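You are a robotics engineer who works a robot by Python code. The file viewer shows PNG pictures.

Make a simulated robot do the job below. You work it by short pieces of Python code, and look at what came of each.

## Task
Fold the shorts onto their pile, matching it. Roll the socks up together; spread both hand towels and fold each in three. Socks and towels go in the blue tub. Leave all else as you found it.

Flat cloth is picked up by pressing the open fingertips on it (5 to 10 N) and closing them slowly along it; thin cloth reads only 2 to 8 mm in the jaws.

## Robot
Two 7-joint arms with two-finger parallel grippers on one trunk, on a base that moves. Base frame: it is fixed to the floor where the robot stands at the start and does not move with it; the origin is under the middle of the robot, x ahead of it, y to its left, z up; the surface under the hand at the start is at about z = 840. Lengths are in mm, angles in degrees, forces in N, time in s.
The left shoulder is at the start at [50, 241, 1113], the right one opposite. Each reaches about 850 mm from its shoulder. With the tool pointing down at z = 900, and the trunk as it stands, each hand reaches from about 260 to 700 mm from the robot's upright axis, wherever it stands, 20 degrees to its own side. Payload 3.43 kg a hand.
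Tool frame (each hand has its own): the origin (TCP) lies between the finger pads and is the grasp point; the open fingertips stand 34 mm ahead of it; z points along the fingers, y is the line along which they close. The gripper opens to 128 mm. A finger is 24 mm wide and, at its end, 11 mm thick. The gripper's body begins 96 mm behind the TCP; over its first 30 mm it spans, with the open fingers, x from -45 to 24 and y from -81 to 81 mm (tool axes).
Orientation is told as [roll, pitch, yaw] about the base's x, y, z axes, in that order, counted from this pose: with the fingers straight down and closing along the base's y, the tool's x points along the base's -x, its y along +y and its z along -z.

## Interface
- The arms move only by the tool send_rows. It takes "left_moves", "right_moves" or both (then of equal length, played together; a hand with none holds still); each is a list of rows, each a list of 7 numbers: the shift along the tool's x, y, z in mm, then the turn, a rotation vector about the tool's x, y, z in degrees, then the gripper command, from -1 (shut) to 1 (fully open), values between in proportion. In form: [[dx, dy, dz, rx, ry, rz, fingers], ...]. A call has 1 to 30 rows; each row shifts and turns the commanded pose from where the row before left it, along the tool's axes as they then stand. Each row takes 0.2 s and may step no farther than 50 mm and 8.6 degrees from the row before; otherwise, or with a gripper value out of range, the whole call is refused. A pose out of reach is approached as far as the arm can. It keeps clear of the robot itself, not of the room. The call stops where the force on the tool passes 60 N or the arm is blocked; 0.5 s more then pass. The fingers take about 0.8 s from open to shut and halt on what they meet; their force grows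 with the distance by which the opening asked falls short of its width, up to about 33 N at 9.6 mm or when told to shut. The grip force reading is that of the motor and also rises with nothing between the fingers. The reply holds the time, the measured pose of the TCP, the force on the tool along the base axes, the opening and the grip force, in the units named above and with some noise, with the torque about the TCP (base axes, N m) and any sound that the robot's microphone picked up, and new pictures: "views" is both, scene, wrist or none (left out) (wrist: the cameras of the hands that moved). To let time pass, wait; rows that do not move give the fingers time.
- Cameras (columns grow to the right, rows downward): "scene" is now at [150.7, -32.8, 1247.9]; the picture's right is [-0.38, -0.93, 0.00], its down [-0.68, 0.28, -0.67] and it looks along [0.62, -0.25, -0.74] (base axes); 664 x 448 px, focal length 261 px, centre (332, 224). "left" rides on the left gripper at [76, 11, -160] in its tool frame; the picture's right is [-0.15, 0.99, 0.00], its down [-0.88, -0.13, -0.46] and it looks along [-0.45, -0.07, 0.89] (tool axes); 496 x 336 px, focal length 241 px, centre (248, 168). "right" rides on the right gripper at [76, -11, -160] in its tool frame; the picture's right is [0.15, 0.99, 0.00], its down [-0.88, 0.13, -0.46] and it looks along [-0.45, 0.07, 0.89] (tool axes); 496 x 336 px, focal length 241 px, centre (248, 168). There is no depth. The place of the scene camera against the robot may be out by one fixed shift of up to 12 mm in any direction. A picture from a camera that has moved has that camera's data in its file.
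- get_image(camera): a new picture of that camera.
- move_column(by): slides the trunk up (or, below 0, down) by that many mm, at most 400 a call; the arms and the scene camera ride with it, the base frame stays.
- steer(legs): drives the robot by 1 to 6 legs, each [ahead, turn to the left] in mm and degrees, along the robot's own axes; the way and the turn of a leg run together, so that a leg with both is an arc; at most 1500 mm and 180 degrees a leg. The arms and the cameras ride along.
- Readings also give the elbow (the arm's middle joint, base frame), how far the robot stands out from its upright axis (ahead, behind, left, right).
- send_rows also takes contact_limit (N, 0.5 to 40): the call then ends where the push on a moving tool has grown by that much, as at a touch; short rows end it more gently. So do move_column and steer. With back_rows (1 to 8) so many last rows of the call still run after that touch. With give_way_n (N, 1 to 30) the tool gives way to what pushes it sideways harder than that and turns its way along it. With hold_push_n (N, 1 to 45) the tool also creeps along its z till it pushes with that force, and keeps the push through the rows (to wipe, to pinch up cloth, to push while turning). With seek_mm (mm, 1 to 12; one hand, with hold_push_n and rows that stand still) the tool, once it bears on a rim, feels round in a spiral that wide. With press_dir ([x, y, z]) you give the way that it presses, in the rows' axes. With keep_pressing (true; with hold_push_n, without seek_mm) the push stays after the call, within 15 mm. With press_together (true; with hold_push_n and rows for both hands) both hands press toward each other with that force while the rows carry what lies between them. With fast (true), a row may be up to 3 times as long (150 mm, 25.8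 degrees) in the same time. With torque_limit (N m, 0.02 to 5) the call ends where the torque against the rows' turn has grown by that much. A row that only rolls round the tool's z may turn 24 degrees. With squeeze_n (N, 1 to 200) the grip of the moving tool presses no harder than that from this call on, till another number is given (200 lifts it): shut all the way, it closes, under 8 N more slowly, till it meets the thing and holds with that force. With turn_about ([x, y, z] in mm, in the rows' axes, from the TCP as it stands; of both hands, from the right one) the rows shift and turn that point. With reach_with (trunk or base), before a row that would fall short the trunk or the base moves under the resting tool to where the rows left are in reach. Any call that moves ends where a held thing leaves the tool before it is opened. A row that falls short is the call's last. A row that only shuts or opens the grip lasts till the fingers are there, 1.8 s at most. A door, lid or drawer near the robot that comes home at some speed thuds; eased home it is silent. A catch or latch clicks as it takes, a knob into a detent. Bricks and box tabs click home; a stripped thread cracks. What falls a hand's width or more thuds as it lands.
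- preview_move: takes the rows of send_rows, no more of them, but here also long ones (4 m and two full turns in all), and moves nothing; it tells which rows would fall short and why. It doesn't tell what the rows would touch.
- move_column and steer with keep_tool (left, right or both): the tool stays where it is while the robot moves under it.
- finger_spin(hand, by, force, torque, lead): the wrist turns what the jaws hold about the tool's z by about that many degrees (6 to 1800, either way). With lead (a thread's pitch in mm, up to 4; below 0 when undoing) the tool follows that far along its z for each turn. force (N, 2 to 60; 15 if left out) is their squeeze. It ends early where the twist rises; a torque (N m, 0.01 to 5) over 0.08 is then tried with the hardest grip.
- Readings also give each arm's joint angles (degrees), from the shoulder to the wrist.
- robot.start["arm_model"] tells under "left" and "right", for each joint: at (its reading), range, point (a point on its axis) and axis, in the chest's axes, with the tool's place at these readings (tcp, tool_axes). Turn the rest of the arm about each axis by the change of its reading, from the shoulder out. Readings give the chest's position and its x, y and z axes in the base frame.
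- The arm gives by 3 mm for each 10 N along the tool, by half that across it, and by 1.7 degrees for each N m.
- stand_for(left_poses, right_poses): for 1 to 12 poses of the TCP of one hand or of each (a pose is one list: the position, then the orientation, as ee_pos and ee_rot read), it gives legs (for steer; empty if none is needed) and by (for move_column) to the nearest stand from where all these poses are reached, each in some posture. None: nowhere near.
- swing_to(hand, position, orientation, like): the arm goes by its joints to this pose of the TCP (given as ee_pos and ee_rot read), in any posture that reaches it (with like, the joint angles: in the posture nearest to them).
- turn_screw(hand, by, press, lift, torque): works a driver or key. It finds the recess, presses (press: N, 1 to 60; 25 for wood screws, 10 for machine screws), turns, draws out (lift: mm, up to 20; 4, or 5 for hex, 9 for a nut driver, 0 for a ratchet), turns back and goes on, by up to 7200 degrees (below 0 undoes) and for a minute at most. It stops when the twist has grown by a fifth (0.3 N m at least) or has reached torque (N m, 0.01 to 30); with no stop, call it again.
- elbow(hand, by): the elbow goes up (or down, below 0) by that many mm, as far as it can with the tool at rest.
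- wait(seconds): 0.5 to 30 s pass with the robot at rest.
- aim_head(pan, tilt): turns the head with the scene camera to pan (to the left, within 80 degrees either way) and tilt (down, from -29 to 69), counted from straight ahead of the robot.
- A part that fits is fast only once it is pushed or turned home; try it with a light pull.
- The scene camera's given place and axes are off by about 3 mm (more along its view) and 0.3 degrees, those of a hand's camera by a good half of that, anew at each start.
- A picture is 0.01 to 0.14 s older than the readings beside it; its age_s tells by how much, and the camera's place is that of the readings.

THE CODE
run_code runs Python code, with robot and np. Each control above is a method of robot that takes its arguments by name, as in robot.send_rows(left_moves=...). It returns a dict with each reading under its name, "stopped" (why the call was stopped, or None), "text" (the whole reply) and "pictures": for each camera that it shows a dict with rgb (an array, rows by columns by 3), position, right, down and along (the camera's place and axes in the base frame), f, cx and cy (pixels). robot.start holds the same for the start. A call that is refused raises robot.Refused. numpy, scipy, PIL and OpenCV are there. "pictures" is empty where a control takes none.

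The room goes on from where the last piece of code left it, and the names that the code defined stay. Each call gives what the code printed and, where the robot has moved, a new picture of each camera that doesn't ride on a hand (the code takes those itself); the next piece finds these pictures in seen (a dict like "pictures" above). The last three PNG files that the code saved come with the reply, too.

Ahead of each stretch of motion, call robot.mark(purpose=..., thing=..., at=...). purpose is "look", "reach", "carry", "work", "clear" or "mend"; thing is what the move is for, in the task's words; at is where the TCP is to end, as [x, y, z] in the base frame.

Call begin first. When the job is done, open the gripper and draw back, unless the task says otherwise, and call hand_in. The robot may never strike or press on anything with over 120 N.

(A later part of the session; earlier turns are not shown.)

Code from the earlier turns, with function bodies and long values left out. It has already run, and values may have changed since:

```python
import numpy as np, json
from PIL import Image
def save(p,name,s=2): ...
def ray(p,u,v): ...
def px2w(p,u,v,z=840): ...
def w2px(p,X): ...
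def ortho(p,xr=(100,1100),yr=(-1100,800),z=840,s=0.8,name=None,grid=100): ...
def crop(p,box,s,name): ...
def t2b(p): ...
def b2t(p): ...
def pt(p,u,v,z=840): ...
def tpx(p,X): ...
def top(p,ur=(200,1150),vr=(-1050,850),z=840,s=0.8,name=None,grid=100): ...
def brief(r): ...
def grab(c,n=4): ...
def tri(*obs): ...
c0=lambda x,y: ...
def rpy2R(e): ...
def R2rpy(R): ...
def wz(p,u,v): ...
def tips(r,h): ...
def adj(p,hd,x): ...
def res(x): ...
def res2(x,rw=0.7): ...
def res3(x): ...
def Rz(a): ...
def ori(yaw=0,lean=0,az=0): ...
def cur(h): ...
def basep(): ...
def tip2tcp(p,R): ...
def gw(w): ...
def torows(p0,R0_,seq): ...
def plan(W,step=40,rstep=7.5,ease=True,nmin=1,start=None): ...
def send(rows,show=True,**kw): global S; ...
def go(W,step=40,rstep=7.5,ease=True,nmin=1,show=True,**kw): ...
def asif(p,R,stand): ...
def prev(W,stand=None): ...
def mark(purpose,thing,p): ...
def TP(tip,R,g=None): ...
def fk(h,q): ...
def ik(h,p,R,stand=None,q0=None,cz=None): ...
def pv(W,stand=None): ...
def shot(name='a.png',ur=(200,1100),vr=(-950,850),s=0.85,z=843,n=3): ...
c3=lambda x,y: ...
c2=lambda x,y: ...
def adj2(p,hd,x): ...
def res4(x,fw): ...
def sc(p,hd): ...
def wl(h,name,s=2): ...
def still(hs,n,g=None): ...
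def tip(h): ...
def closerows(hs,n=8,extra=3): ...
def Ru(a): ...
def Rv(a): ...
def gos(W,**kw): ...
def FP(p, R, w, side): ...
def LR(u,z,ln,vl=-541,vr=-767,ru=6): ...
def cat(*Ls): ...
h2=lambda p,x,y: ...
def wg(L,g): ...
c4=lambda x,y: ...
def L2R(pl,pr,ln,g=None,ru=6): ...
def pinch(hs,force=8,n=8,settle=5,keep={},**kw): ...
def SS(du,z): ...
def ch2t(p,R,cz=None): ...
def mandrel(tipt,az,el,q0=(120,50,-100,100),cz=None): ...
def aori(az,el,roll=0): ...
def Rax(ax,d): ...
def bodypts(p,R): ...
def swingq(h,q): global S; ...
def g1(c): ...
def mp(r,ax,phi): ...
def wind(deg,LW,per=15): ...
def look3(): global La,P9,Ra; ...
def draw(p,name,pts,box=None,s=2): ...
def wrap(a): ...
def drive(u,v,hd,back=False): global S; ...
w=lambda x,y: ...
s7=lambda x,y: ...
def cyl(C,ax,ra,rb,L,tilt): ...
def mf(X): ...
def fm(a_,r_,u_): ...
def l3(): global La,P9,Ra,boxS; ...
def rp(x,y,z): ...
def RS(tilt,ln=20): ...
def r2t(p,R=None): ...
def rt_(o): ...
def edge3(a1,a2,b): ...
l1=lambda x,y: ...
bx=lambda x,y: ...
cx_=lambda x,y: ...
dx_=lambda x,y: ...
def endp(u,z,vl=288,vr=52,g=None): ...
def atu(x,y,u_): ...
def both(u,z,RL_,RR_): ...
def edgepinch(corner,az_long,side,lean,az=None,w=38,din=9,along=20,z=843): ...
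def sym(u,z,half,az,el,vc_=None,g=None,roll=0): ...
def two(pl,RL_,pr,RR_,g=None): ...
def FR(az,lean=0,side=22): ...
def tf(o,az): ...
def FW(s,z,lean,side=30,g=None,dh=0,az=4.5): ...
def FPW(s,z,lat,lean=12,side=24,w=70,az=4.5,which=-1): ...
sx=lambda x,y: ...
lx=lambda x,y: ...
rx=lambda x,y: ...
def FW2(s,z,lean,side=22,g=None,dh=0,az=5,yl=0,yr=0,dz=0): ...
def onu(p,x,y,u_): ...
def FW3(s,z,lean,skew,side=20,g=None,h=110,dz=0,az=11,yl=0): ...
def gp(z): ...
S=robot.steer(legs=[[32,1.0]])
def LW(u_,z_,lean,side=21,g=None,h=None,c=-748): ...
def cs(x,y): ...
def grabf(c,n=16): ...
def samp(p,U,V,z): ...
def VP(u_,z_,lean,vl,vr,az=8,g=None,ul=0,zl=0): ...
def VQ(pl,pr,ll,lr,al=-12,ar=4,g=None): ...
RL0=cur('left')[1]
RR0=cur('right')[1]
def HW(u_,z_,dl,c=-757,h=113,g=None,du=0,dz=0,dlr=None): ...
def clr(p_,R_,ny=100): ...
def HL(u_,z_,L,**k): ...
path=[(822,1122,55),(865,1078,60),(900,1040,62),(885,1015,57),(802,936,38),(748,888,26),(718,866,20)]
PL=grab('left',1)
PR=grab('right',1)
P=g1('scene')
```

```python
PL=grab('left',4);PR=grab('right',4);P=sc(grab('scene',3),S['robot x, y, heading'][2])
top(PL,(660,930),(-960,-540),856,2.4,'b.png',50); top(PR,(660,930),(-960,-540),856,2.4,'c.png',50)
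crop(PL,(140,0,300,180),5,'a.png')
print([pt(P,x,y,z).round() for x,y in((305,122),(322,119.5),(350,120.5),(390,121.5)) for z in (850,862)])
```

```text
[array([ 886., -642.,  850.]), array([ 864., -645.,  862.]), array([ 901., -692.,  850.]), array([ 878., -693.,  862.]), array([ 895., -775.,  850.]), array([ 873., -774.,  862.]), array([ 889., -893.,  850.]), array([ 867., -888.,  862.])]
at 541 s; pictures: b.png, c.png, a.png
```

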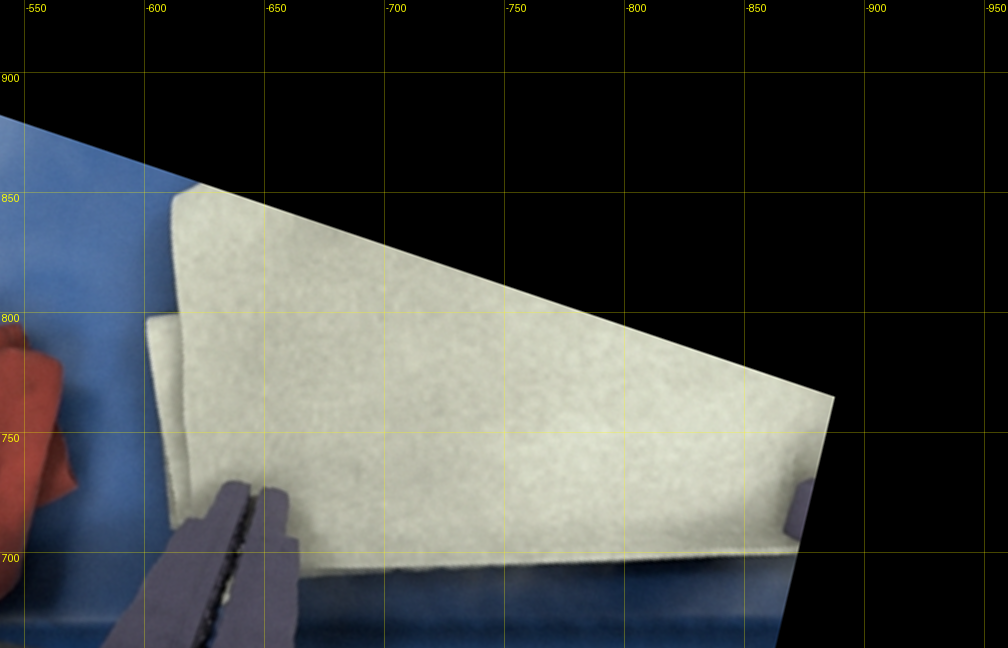

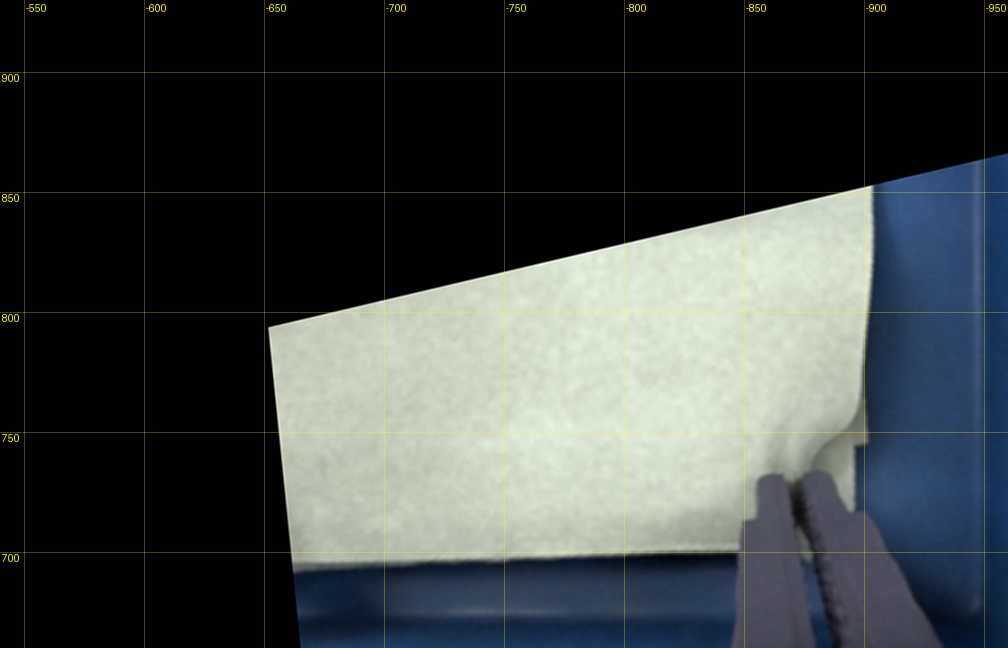

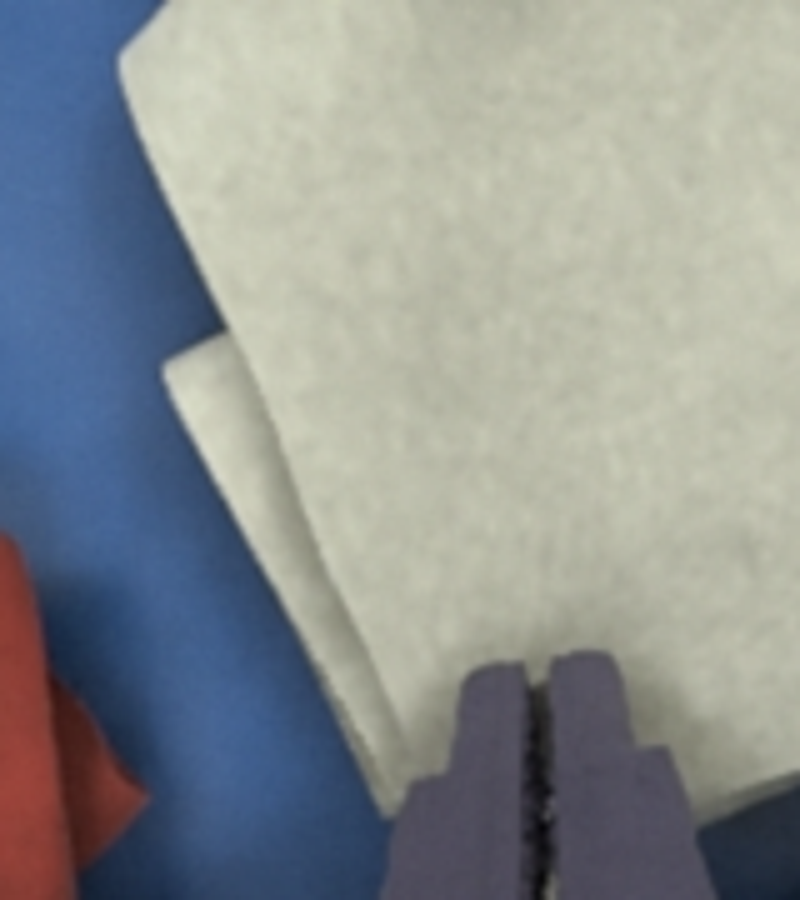

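```python
tl,tr=tip('left'),tip('right'); RL1=cur('left')[1]; RR1=cur('right')[1]; print(tl,tr)
Wf=VQ((742,-640,892),(744,-873,892),22,22,al=-8,ar=6,g=gw(40))
r=gos(cat(two(tl+[2,8,2],RL1,tr+[2,-8,2],RR1,gw(24)),two(tl+[4,11,10],RL1,tr+[4,-11,10],RR1,gw(40)),two(tl+[12,8,28],RL1,tr+[12,-8,28],RR1,gw(40)),Wf),step=11)
PL=grab('left',3);PR=grab('right',3)
top(PL,(660,930),(-960,-540),858,2.4,'b.png',50); top(PR,(660,930),(-960,-540),858,2.4,'c.png',50)
```

```text
[ 717.92243799 -643.28682034  866.99585452] [ 719.72145339 -870.68380977  865.70176324]
t 542.7 stopped None
left [ 739.5 -640.   926.5] [-0.2, 21.7, 153.3] F [-0.9, 2.0, -1.6] w 39.8 gf 0.1 q [93.0, 1.4, -88.4, 31.5, -98.4, 73.4, 23.1] elb [ 384. -497. 1128.]
right [ 741.2 -874.2  926.4] [0.4, 21.5, 167.1] F [0.3, 1.3, 0.2] w 40.3 gf 0.0 q [98.9, 10.5, -106.5, 39.6, -81.8, 67.7, 23.7] elb [  380. -1004.  1153.]
base [  26. -722.] -0.2 chest z 1111.0
  >> left joints allow a turn about the tool's z of: [190.0, -150.0]
  >> right joints allow a turn about the tool's z of: [150.0, -190.0]
  >> stops so far: 1
at 543 s; pictures: scene, b.png, c.png
```

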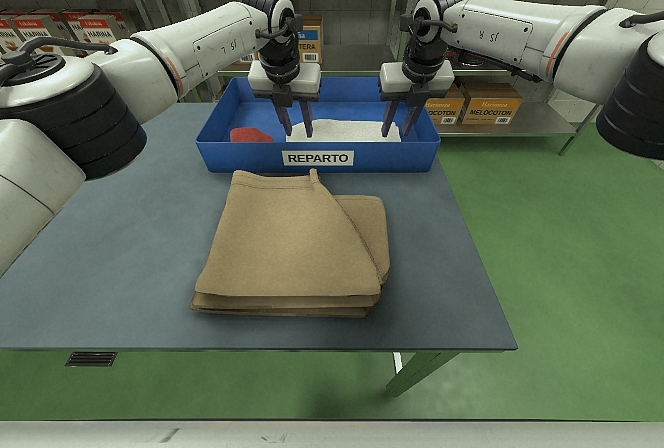

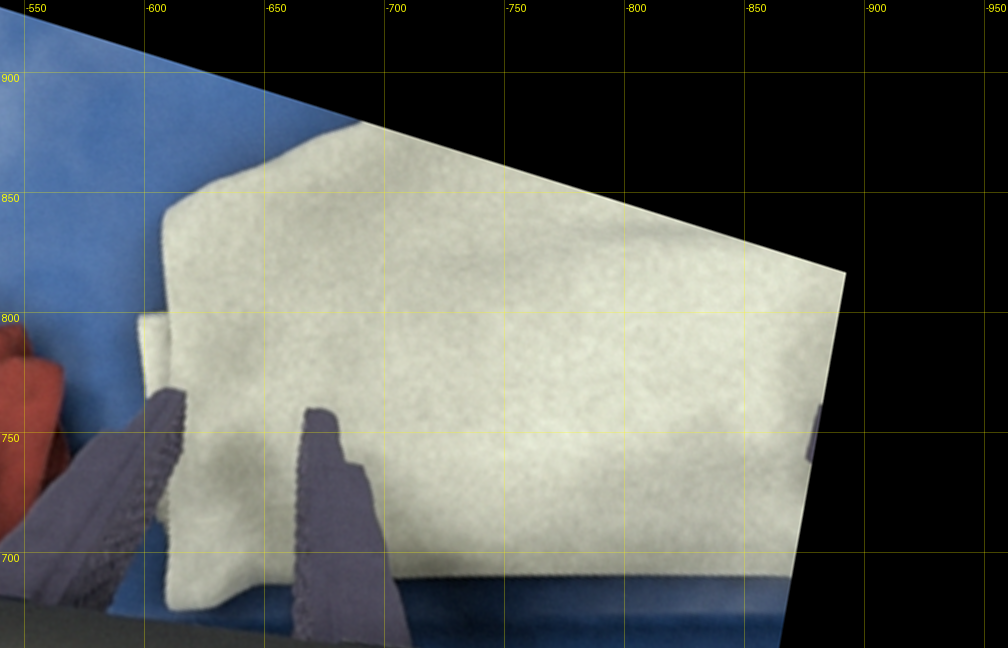

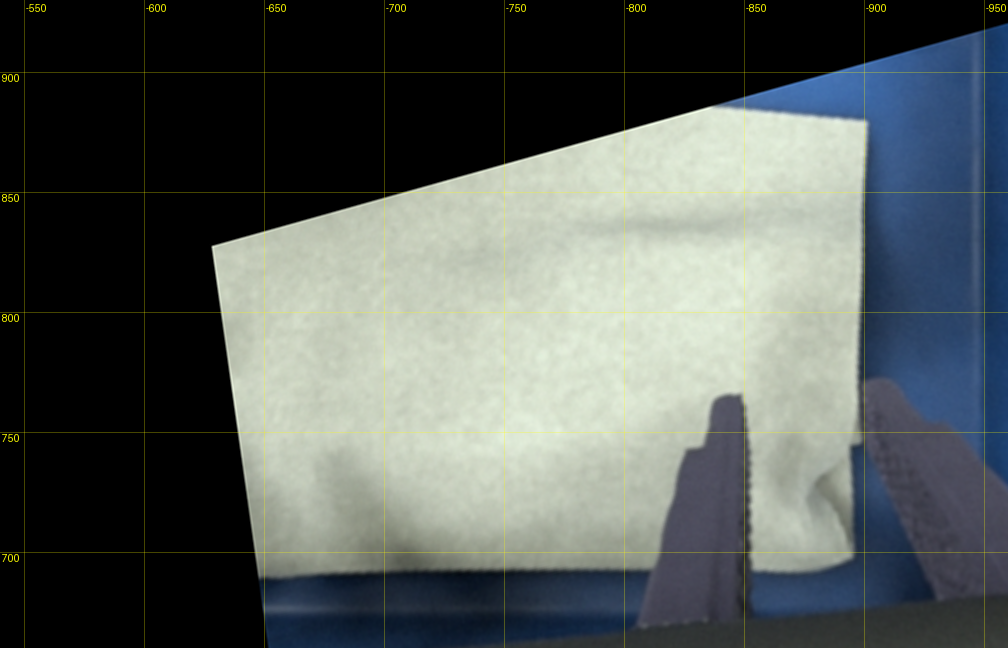

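```python
PR=grab('right',8); PL=grab('left',8)
im=top(PR,(680,790),(-920,-820),860,8,'c.png',10); top(PL,(680,790),(-680,-580),860,8,'b.png',10)
for n in('b.png','c.png'):
    a=np.array(Image.open(n).convert('RGB')).astype(float); a=np.clip((a-110)*2.0,0,255); Image.fromarray(a.astype(np.uint8)).save(n)
P=sc(grab('scene',4),S['robot x, y, heading'][2]); crop(P,(270,100,430,150),7,'a.png')
```

```text
at 543 s; pictures: b.png, c.png, a.png
```

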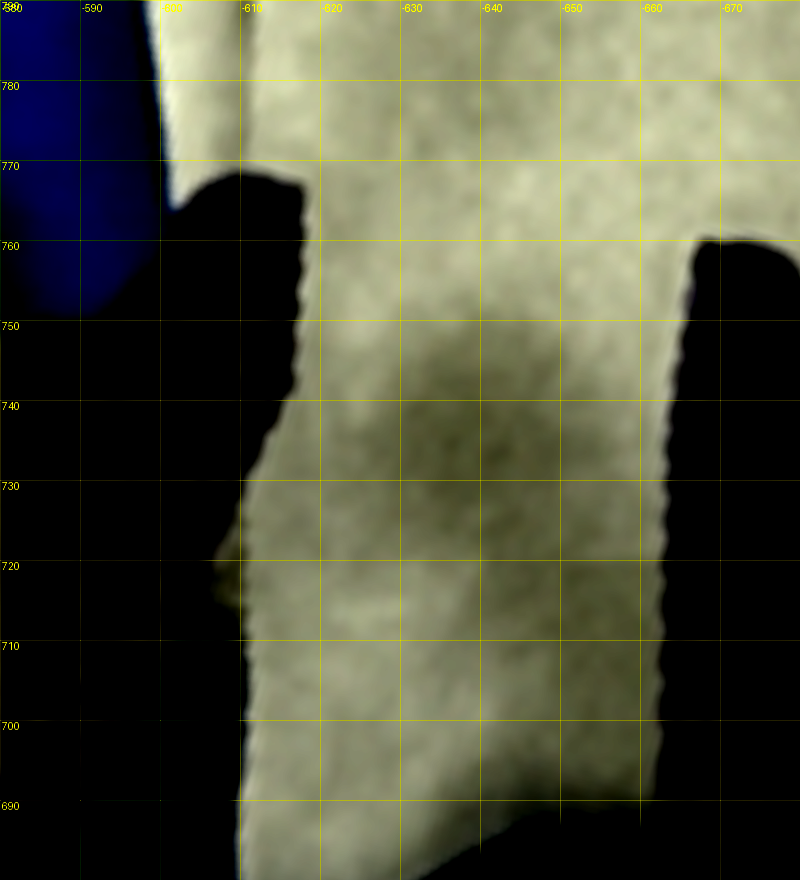

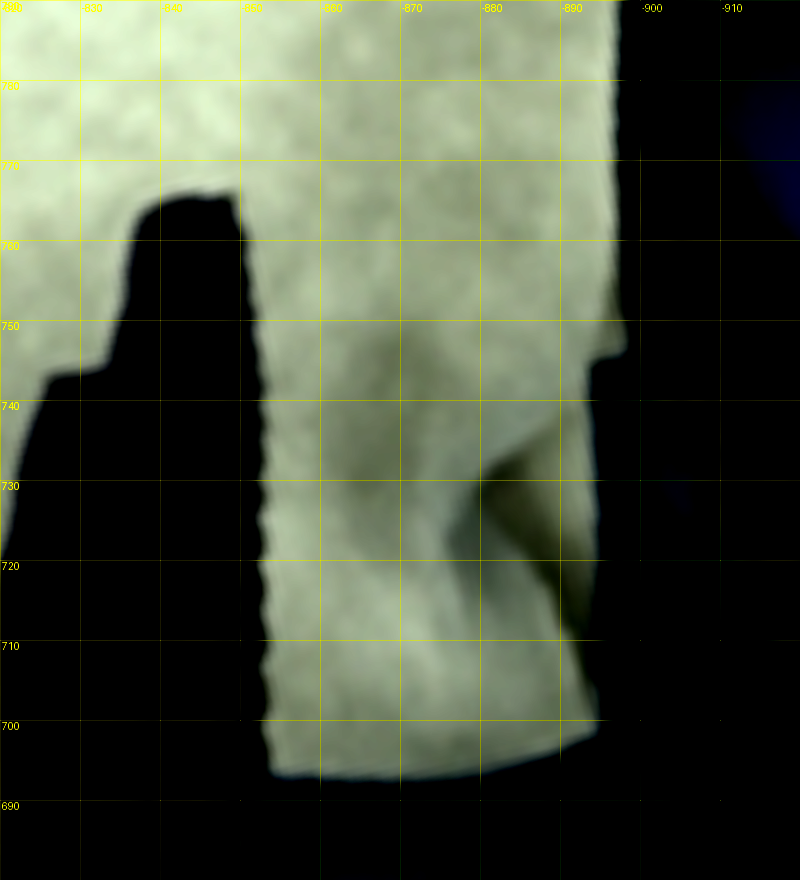

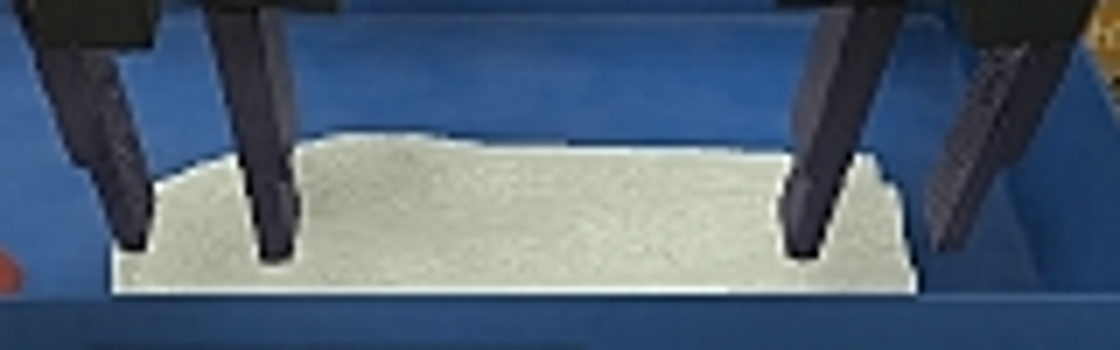

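```python
r=gos(cat(VQ((753,-641,859),(740,-866,859),24,22,al=-12,ar=10,g=gw(40))),step=14,show=False)
print(tip('left').round(),tip('right').round(),S['left_force'],S['right_force'])
pinch(['left','right'],force=6.5,n=8,settle=4,keep={'left':0.7,'right':-0.7})
tl,tr=tip('left'),tip('right'); RL0=cur('left')[1]; RR0=cur('right')[1]
r=gos(cat(two(tl+[1,0,8],RL0,tr+[1,0,8],RR0),two(tl+[3,1,18],RL0,tr+[4,-1,18],RR0),two(tl+[12,5,55],RL0,tr+[20,-5,55],RR0)),step=10)
PL=grab('left',1);PR=grab('right',1); save(PL,'b.png'); save(PR,'c.png')
P=g1('scene'); crop(P,(200,30,460,190),4,'a.png')
```

```text
[ 763. -643.  865.] [ 751. -864.  865.] [-0.6, -1.9, 1.9] [0.8, -0.5, 1.8]
pressed [('left', array([ 763.5, -642.6,  863.3]), [-3.8, -1.4, 4.5]), ('right', array([ 751.9, -863.6,  862.5]), [-1.7, 0.8, 5.1])]
t 548.0 stopped None
left [ 750.3 -651.3  892.6] [-0.1, 24.2, 148.8] F [2.6, 2.3, 6.4] w 7.0 gf 4.7 q [89.2, -0.3, -88.4, 28.3, -98.9, 66.9, 17.4] elb [ 383. -505. 1107.]
right [ 739.  -854.9  892.9] [0.0, 22.6, 171.1] F [-0.5, -3.2, 6.4] w 7.0 gf 8.4 q [95.7, 10.2, -106.5, 41.6, -83.1, 63.0, 22.4] elb [  382. -1002.  1136.]
base [  26. -722.] -0.2 chest z 1111.0
  >> left joints allow a turn about the tool's z of: [190.0, -150.0]
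  >> right joints allow a turn about the tool's z of: [150.0, -190.0]
  >> stops so far: 1
[array([ 764. , -654.3,  861.6]), array([ 751.9, -852.7,  861.5])]
t 551.5 stopped None
left [ 760.4 -647.2  942.6] [0.1, 24.1, 148.9] F [2.6, -0.7, -1.3] w 4.4 gf 32.8 q [97.0, -10.0, -125.1, 8.9, -55.2, 67.6, 5.1] elb [ 375. -554. 1138.]
right [ 759.5 -858.5  944. ] [-0.2, 22.1, 171.2] F [0.3, 0.9, -1.4] w 3.4 gf 32.8 q [97.2, 1.9, -102.9, 21.9, -79.2, 70.2, 10.2] elb [ 383. -958. 1147.]
base [  26. -722.] -0.2 chest z 1112.5
  >> left joints allow a turn about the tool's z of: [0.0, 0.0]
  >> right joints allow a turn about the tool's z of: [160.0, -180.0]
  >> stops so far: 1
at 552 s; pictures: scene, b.png, c.png, a.png
```

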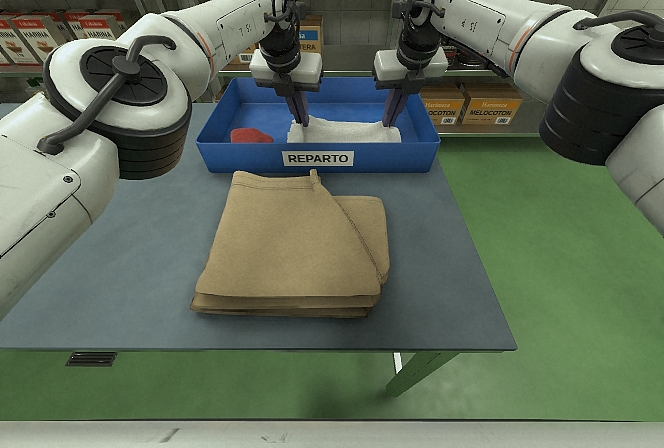

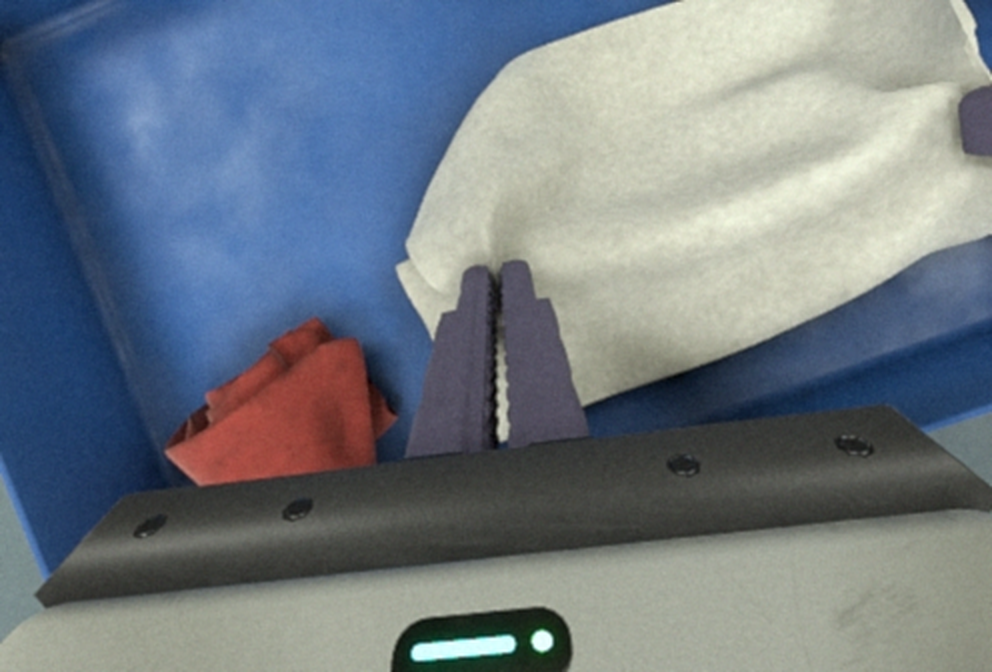

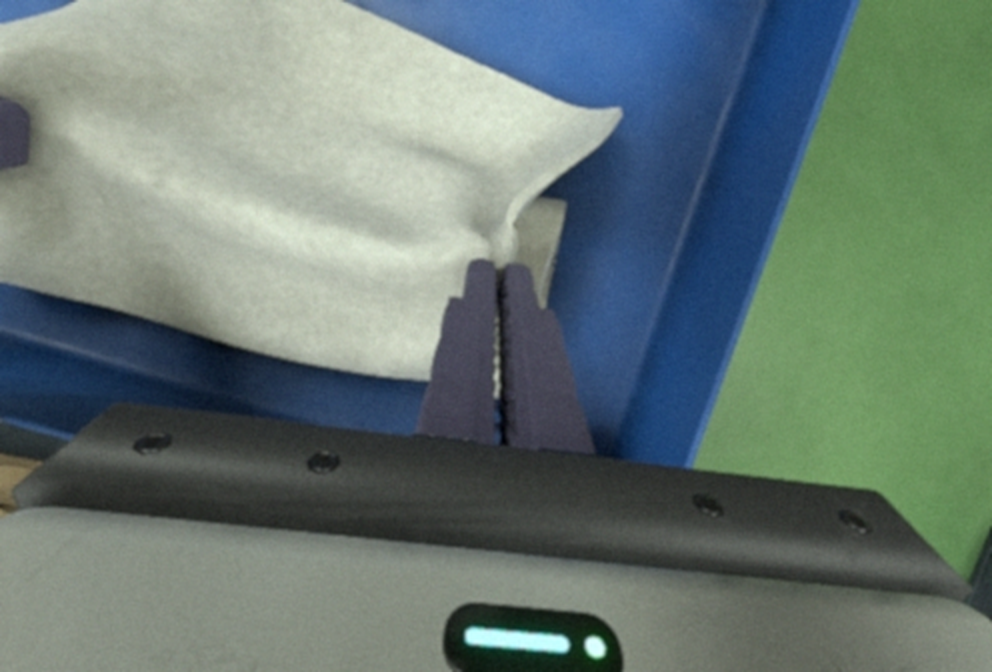

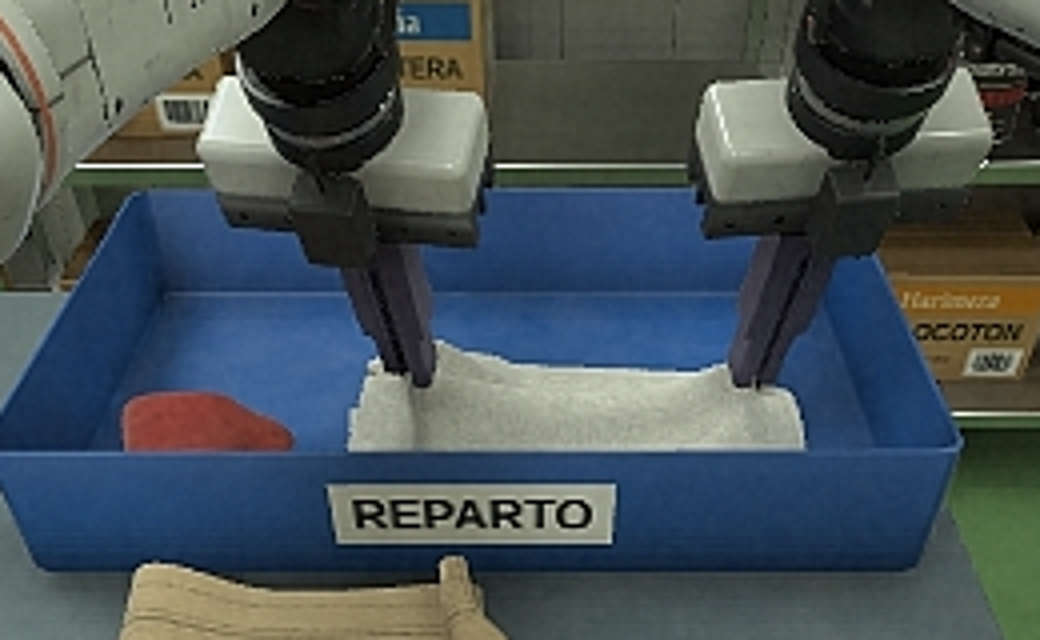

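```python
print(tip('left'),tip('right'))
def HL(u_,z_,L,c=-753,h=109,**k): return HW(u_,z_,L-23,c=c,h=h,**k)
path=[(770,950,31,-753,106),(772,1030,38),(785,1130,48),(800,1215,56)]
for a in path:
    W_=HL(*a); print(a,[(ik(h,*W_[h][:2])[0][3],ik(h,*W_[h][:2])[1]) for h in W_])
r=gos(cat(*[HL(*a) for a in path]),step=26)
PL=grab('left',1);PR=grab('right',1); save(PL,'b.png'); save(PR,'c.png')
P=g1('scene'); crop(P,(200,0,460,180),4,'a.png')
```

```text
[ 773.98094532 -650.182146    911.56368525] [ 772.07554619 -856.20536764  912.49821847]
(770, 950, 31, -753, 106) [(np.float64(48.0), 0.0), (np.float64(50.0), 0.0)]
(772, 1030, 38) [(np.float64(55.0), 0.0), (np.float64(57.0), 0.0)]
(785, 1130, 48) [(np.float64(55.0), 0.0), (np.float64(57.0), 0.0)]
(800, 1215, 56) [(np.float64(2.0), 24.6), (np.float64(49.0), 0.0)]
t 554.6 stopped None
left [ 774.2 -642.7 1234.8] [-11.7, 55.8, 140.8] F [0.4, -2.2, -1.9] w 4.4 gf 33.4 q [127.5, 5.0, -119.7, 43.7, -75.4, 51.5, 26.2] elb [ 326. -474. 1292.]
right [ 771.7 -863.5 1234.5] [9.1, 54.9, 177.0] F [1.5, 1.3, -2.6] w 3.1 gf 33.2 q [121.7, 14.8, -101.2, 48.7, -93.6, 60.0, 27.3] elb [  336. -1027.  1268.]
base [  26. -722.] -0.2 chest z 1110.9
  >> left joints allow a turn about the tool's z of: [200.0, -150.0]
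  >> right joints allow a turn about the tool's z of: [140.0, -200.0]
  >> stops so far: 1
at 556 s; pictures: scene, b.png, c.png, a.png
```

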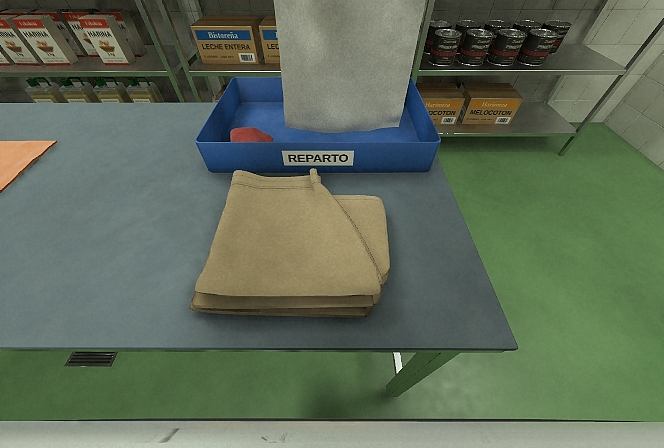

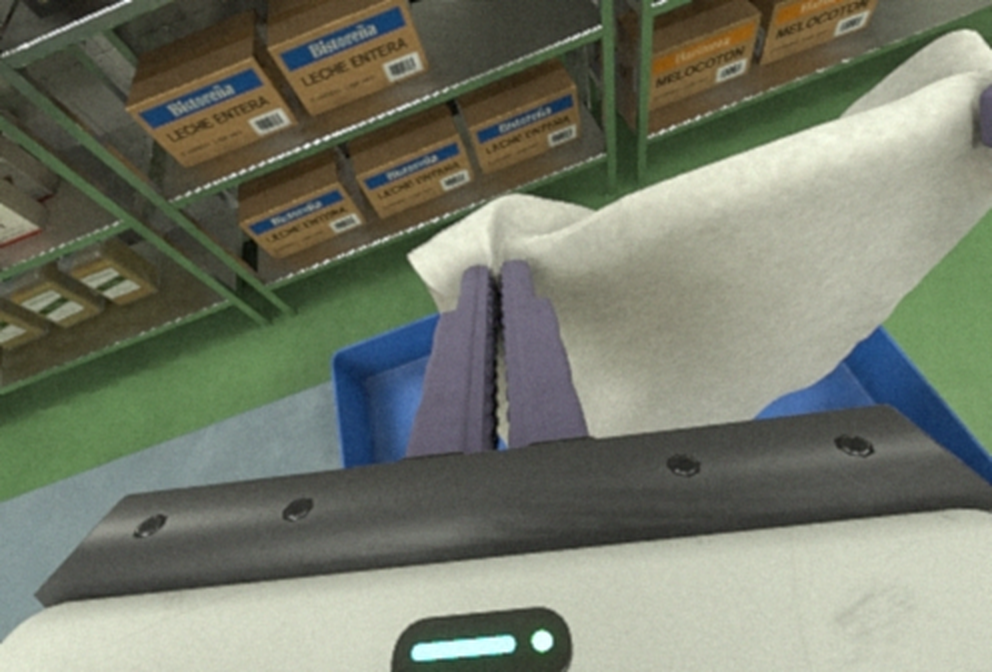

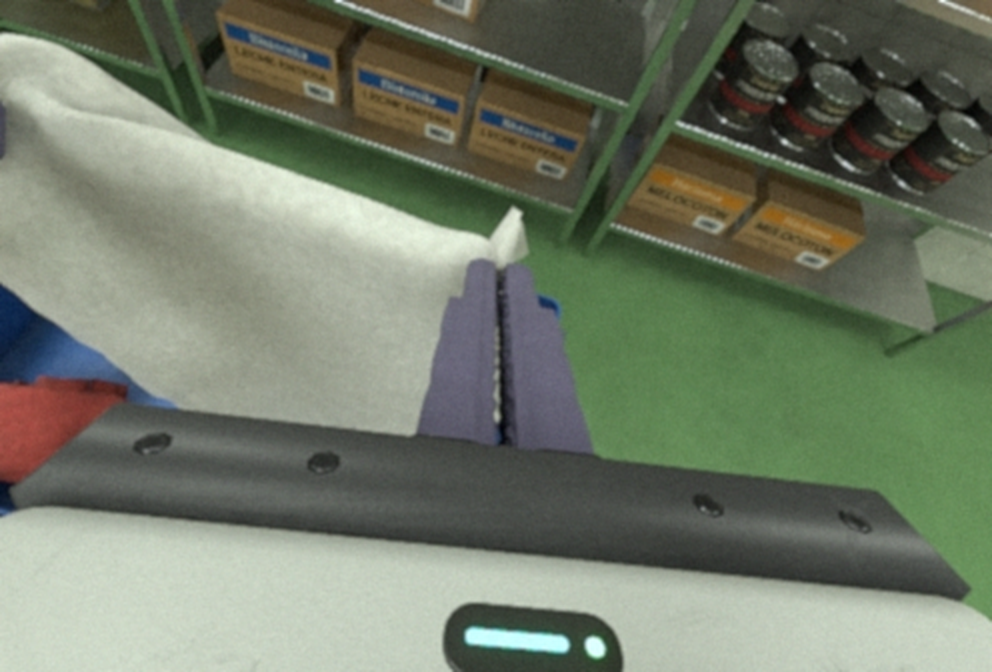

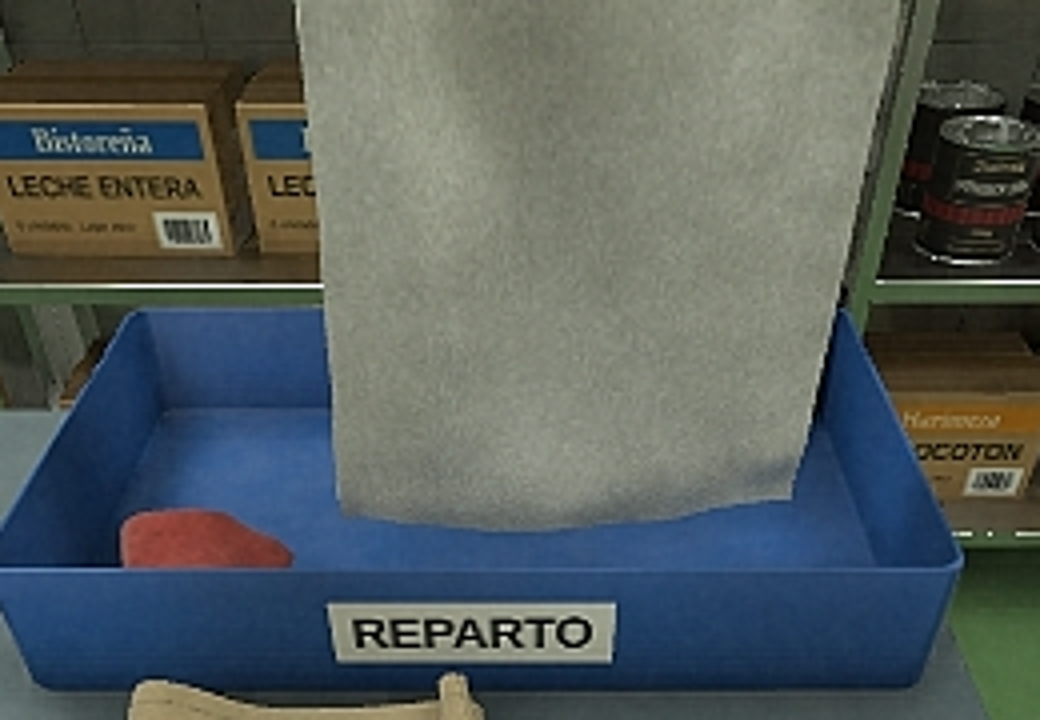

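```python
P=sc(grab('scene',3),S['robot x, y, heading'][2]); crop(P,(260,0,440,145),6,'a.png')
for nm,x_,y_ in (('longL',285.3,128),('longM',332,132.7),('longR',398,124.7)):
    print(nm,[onu(P,x_,y_,u_).tolist() for u_ in (770,790,810,830)])
print(tip('left'),tip('right'))
for c_ in ((835,375),(810,385),(865,335)): print(c_,tri((P,398,124.7),h2(PL,*c_)))
print('bulgeL',tri(h2(PL,515,195),h2(PR,20,33)),'bulgeR',tri(h2(PL,975,31),h2(PR,517,208)))
```

```text
longL [[770.0, -605.0, 897.0], [790.0, -601.0, 886.0], [810.0, -597.0, 875.0], [830.0, -592.0, 863.0]]
longM [[770.0, -722.0, 884.0], [790.0, -722.0, 873.0], [810.0, -722.0, 861.0], [830.0, -722.0, 849.0]]
longR [[770.0, -886.0, 906.0], [790.0, -892.0, 895.0], [810.0, -897.0, 884.0], [830.0, -903.0, 873.0]]
[ 802.43268132 -645.81919938 1216.08623459] [ 799.63029237 -861.15749269 1215.19588376]
(835, 375) (array([ 800.1, -903.2,  894.2]), [9.8, 9.8])
(810, 385) (array([ 801.8, -893.8,  887.8]), [1.5, 1.5])
(865, 335) (array([ 821.1, -925.1,  895.5]), [30.3, 30.3])
bulgeL (array([ 821.7, -666.5, 1245.2]), [0.8, 0.8]) bulgeR (array([ 826.9, -858.7, 1234.8]), [1.6, 1.6])
at 559 s; pictures: a.png
```

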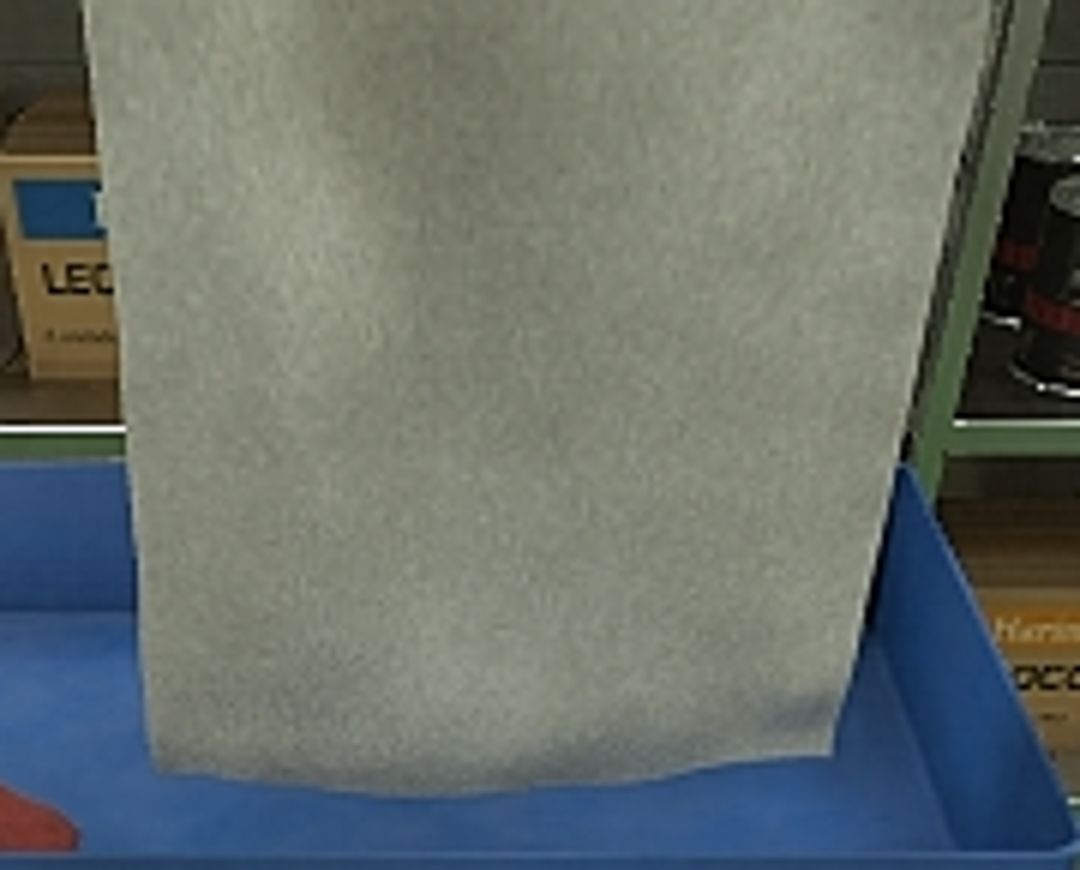

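```python
mark('work','white hand towel',(830,-753,895))
path=[(845,1206,66),(862,1186,68),(845,1166,64),(790,1112,50),(735,1057,36),(708,1024,28)]
for a in path:
    W_=HL(*a); print(a,[(ik(h,*W_[h][:2],q0=[100,10,-95,45,-90,60,25])[0][3],ik(h,*W_[h][:2],q0=[100,10,-95,45,-90,60,25])[1]) for h in W_])
r=gos(cat(*[HL(*a) for a in path]),step=17)
PL=grab('left',1);PR=grab('right',1); save(PL,'b.png'); save(PR,'c.png')
P=g1('scene'); crop(P,(200,0,460,180),4,'a.png')
```

```text
(845, 1206, 66) [(np.float64(47.0), 0.0), (np.float64(49.0), 0.0)]
(862, 1186, 68) [(np.float64(45.0), 0.0), (np.float64(48.0), 0.0)]
(845, 1166, 64) [(np.float64(50.0), 0.0), (np.float64(53.0), 0.0)]
(790, 1112, 50) [(np.float64(59.0), 0.0), (np.float64(61.0), 0.0)]
(735, 1057, 36) [(np.float64(63.0), 0.0), (np.float64(64.0), 0.0)]
(708, 1024, 28) [(np.float64(63.0), 0.0), (np.float64(64.0), 0.0)]
t 563.6 stopped None
left [ 692.3 -641.7 1053.2] [-1.7, 29.5, 148.4] F [0.0, -4.3, 0.5] w 4.4 gf 33.0 q [119.9, 12.6, -116.5, 62.2, -72.8, 63.9, 33.9] elb [ 343. -435. 1256.]
right [ 693.4 -864.8 1055.1] [0.8, 27.8, 171.7] F [2.7, 3.7, 0.8] w 3.1 gf 33.5 q [114.1, 21.4, -104.2, 63.7, -82.8, 72.2, 32.0] elb [  347. -1062.  1227.]
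base [  26. -722.] -0.2 chest z 1110.6
  >> left joints allow a turn about the tool's z of: [200.0, -150.0]
  >> right joints allow a turn about the tool's z of: [140.0, -200.0]
  >> stops so far: 1
at 565 s; pictures: scene, b.png, c.png, a.png
```

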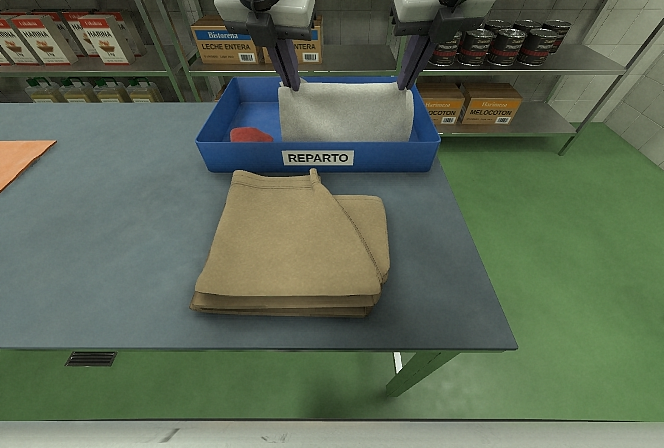

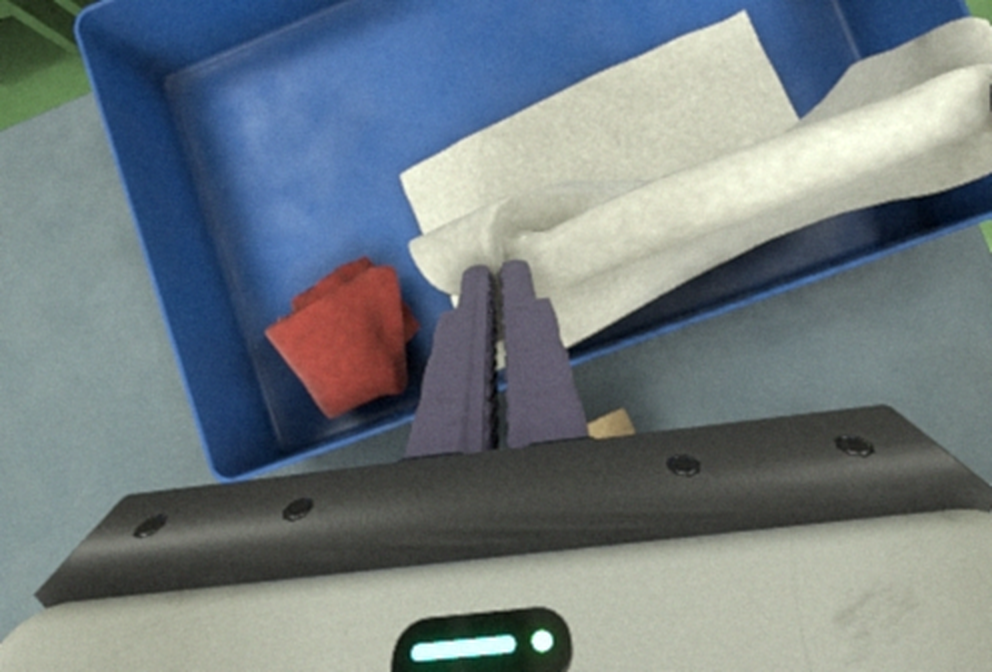

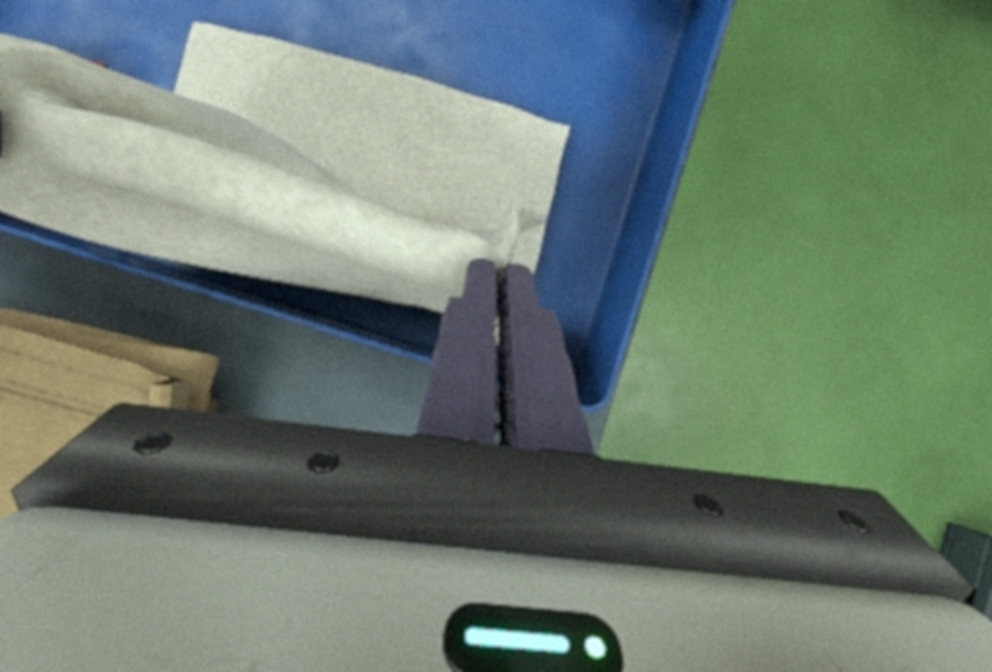

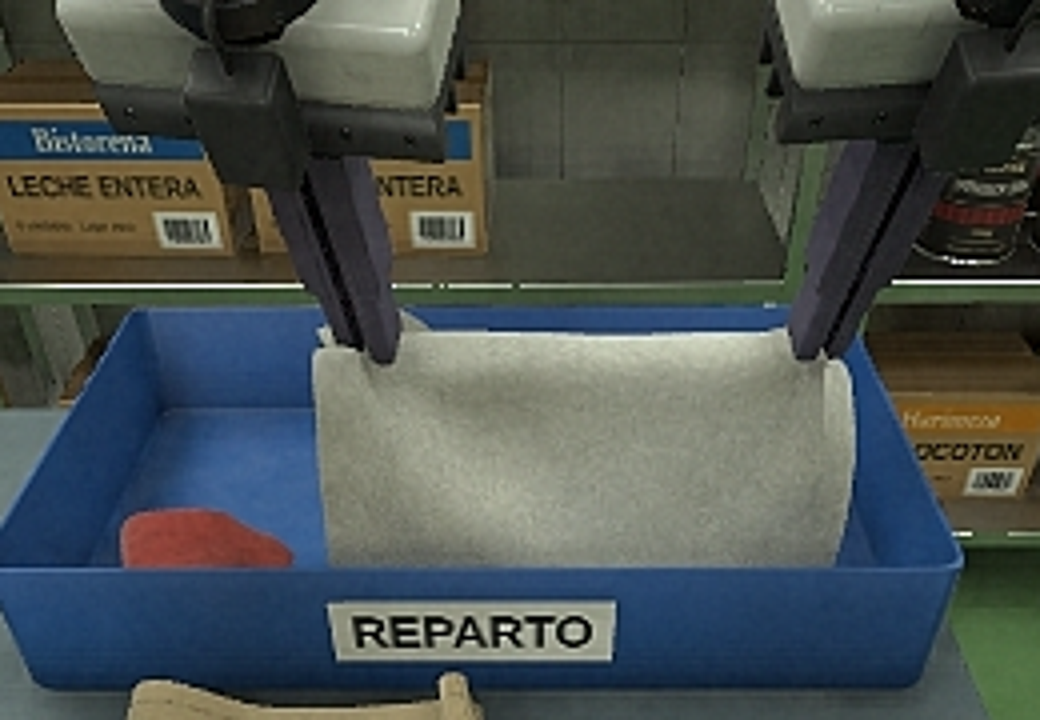

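```python
PL=grab('left',4);PR=grab('right',4)
print('HL',tri(h2(PL,400,176),h2(PR,193,22)),'HR',tri(h2(PL,745,11),h2(PR,570,126)))
print(tip('left'),tip('right'))
crop(PL,(180,0,496,200),4,'b.png'); crop(PR,(0,0,316,200),4,'c.png')
```

```text
HL (array([ 849.5, -593.2,  851.9]), [0.7, 0.7]) HR (array([ 871.5, -886.9,  853. ]), [0.8, 0.8])
[ 708.88336564 -644.44251914 1023.620931  ] [ 709.05911292 -862.36075226 1025.02717851]
at 565 s; pictures: b.png, c.png
```

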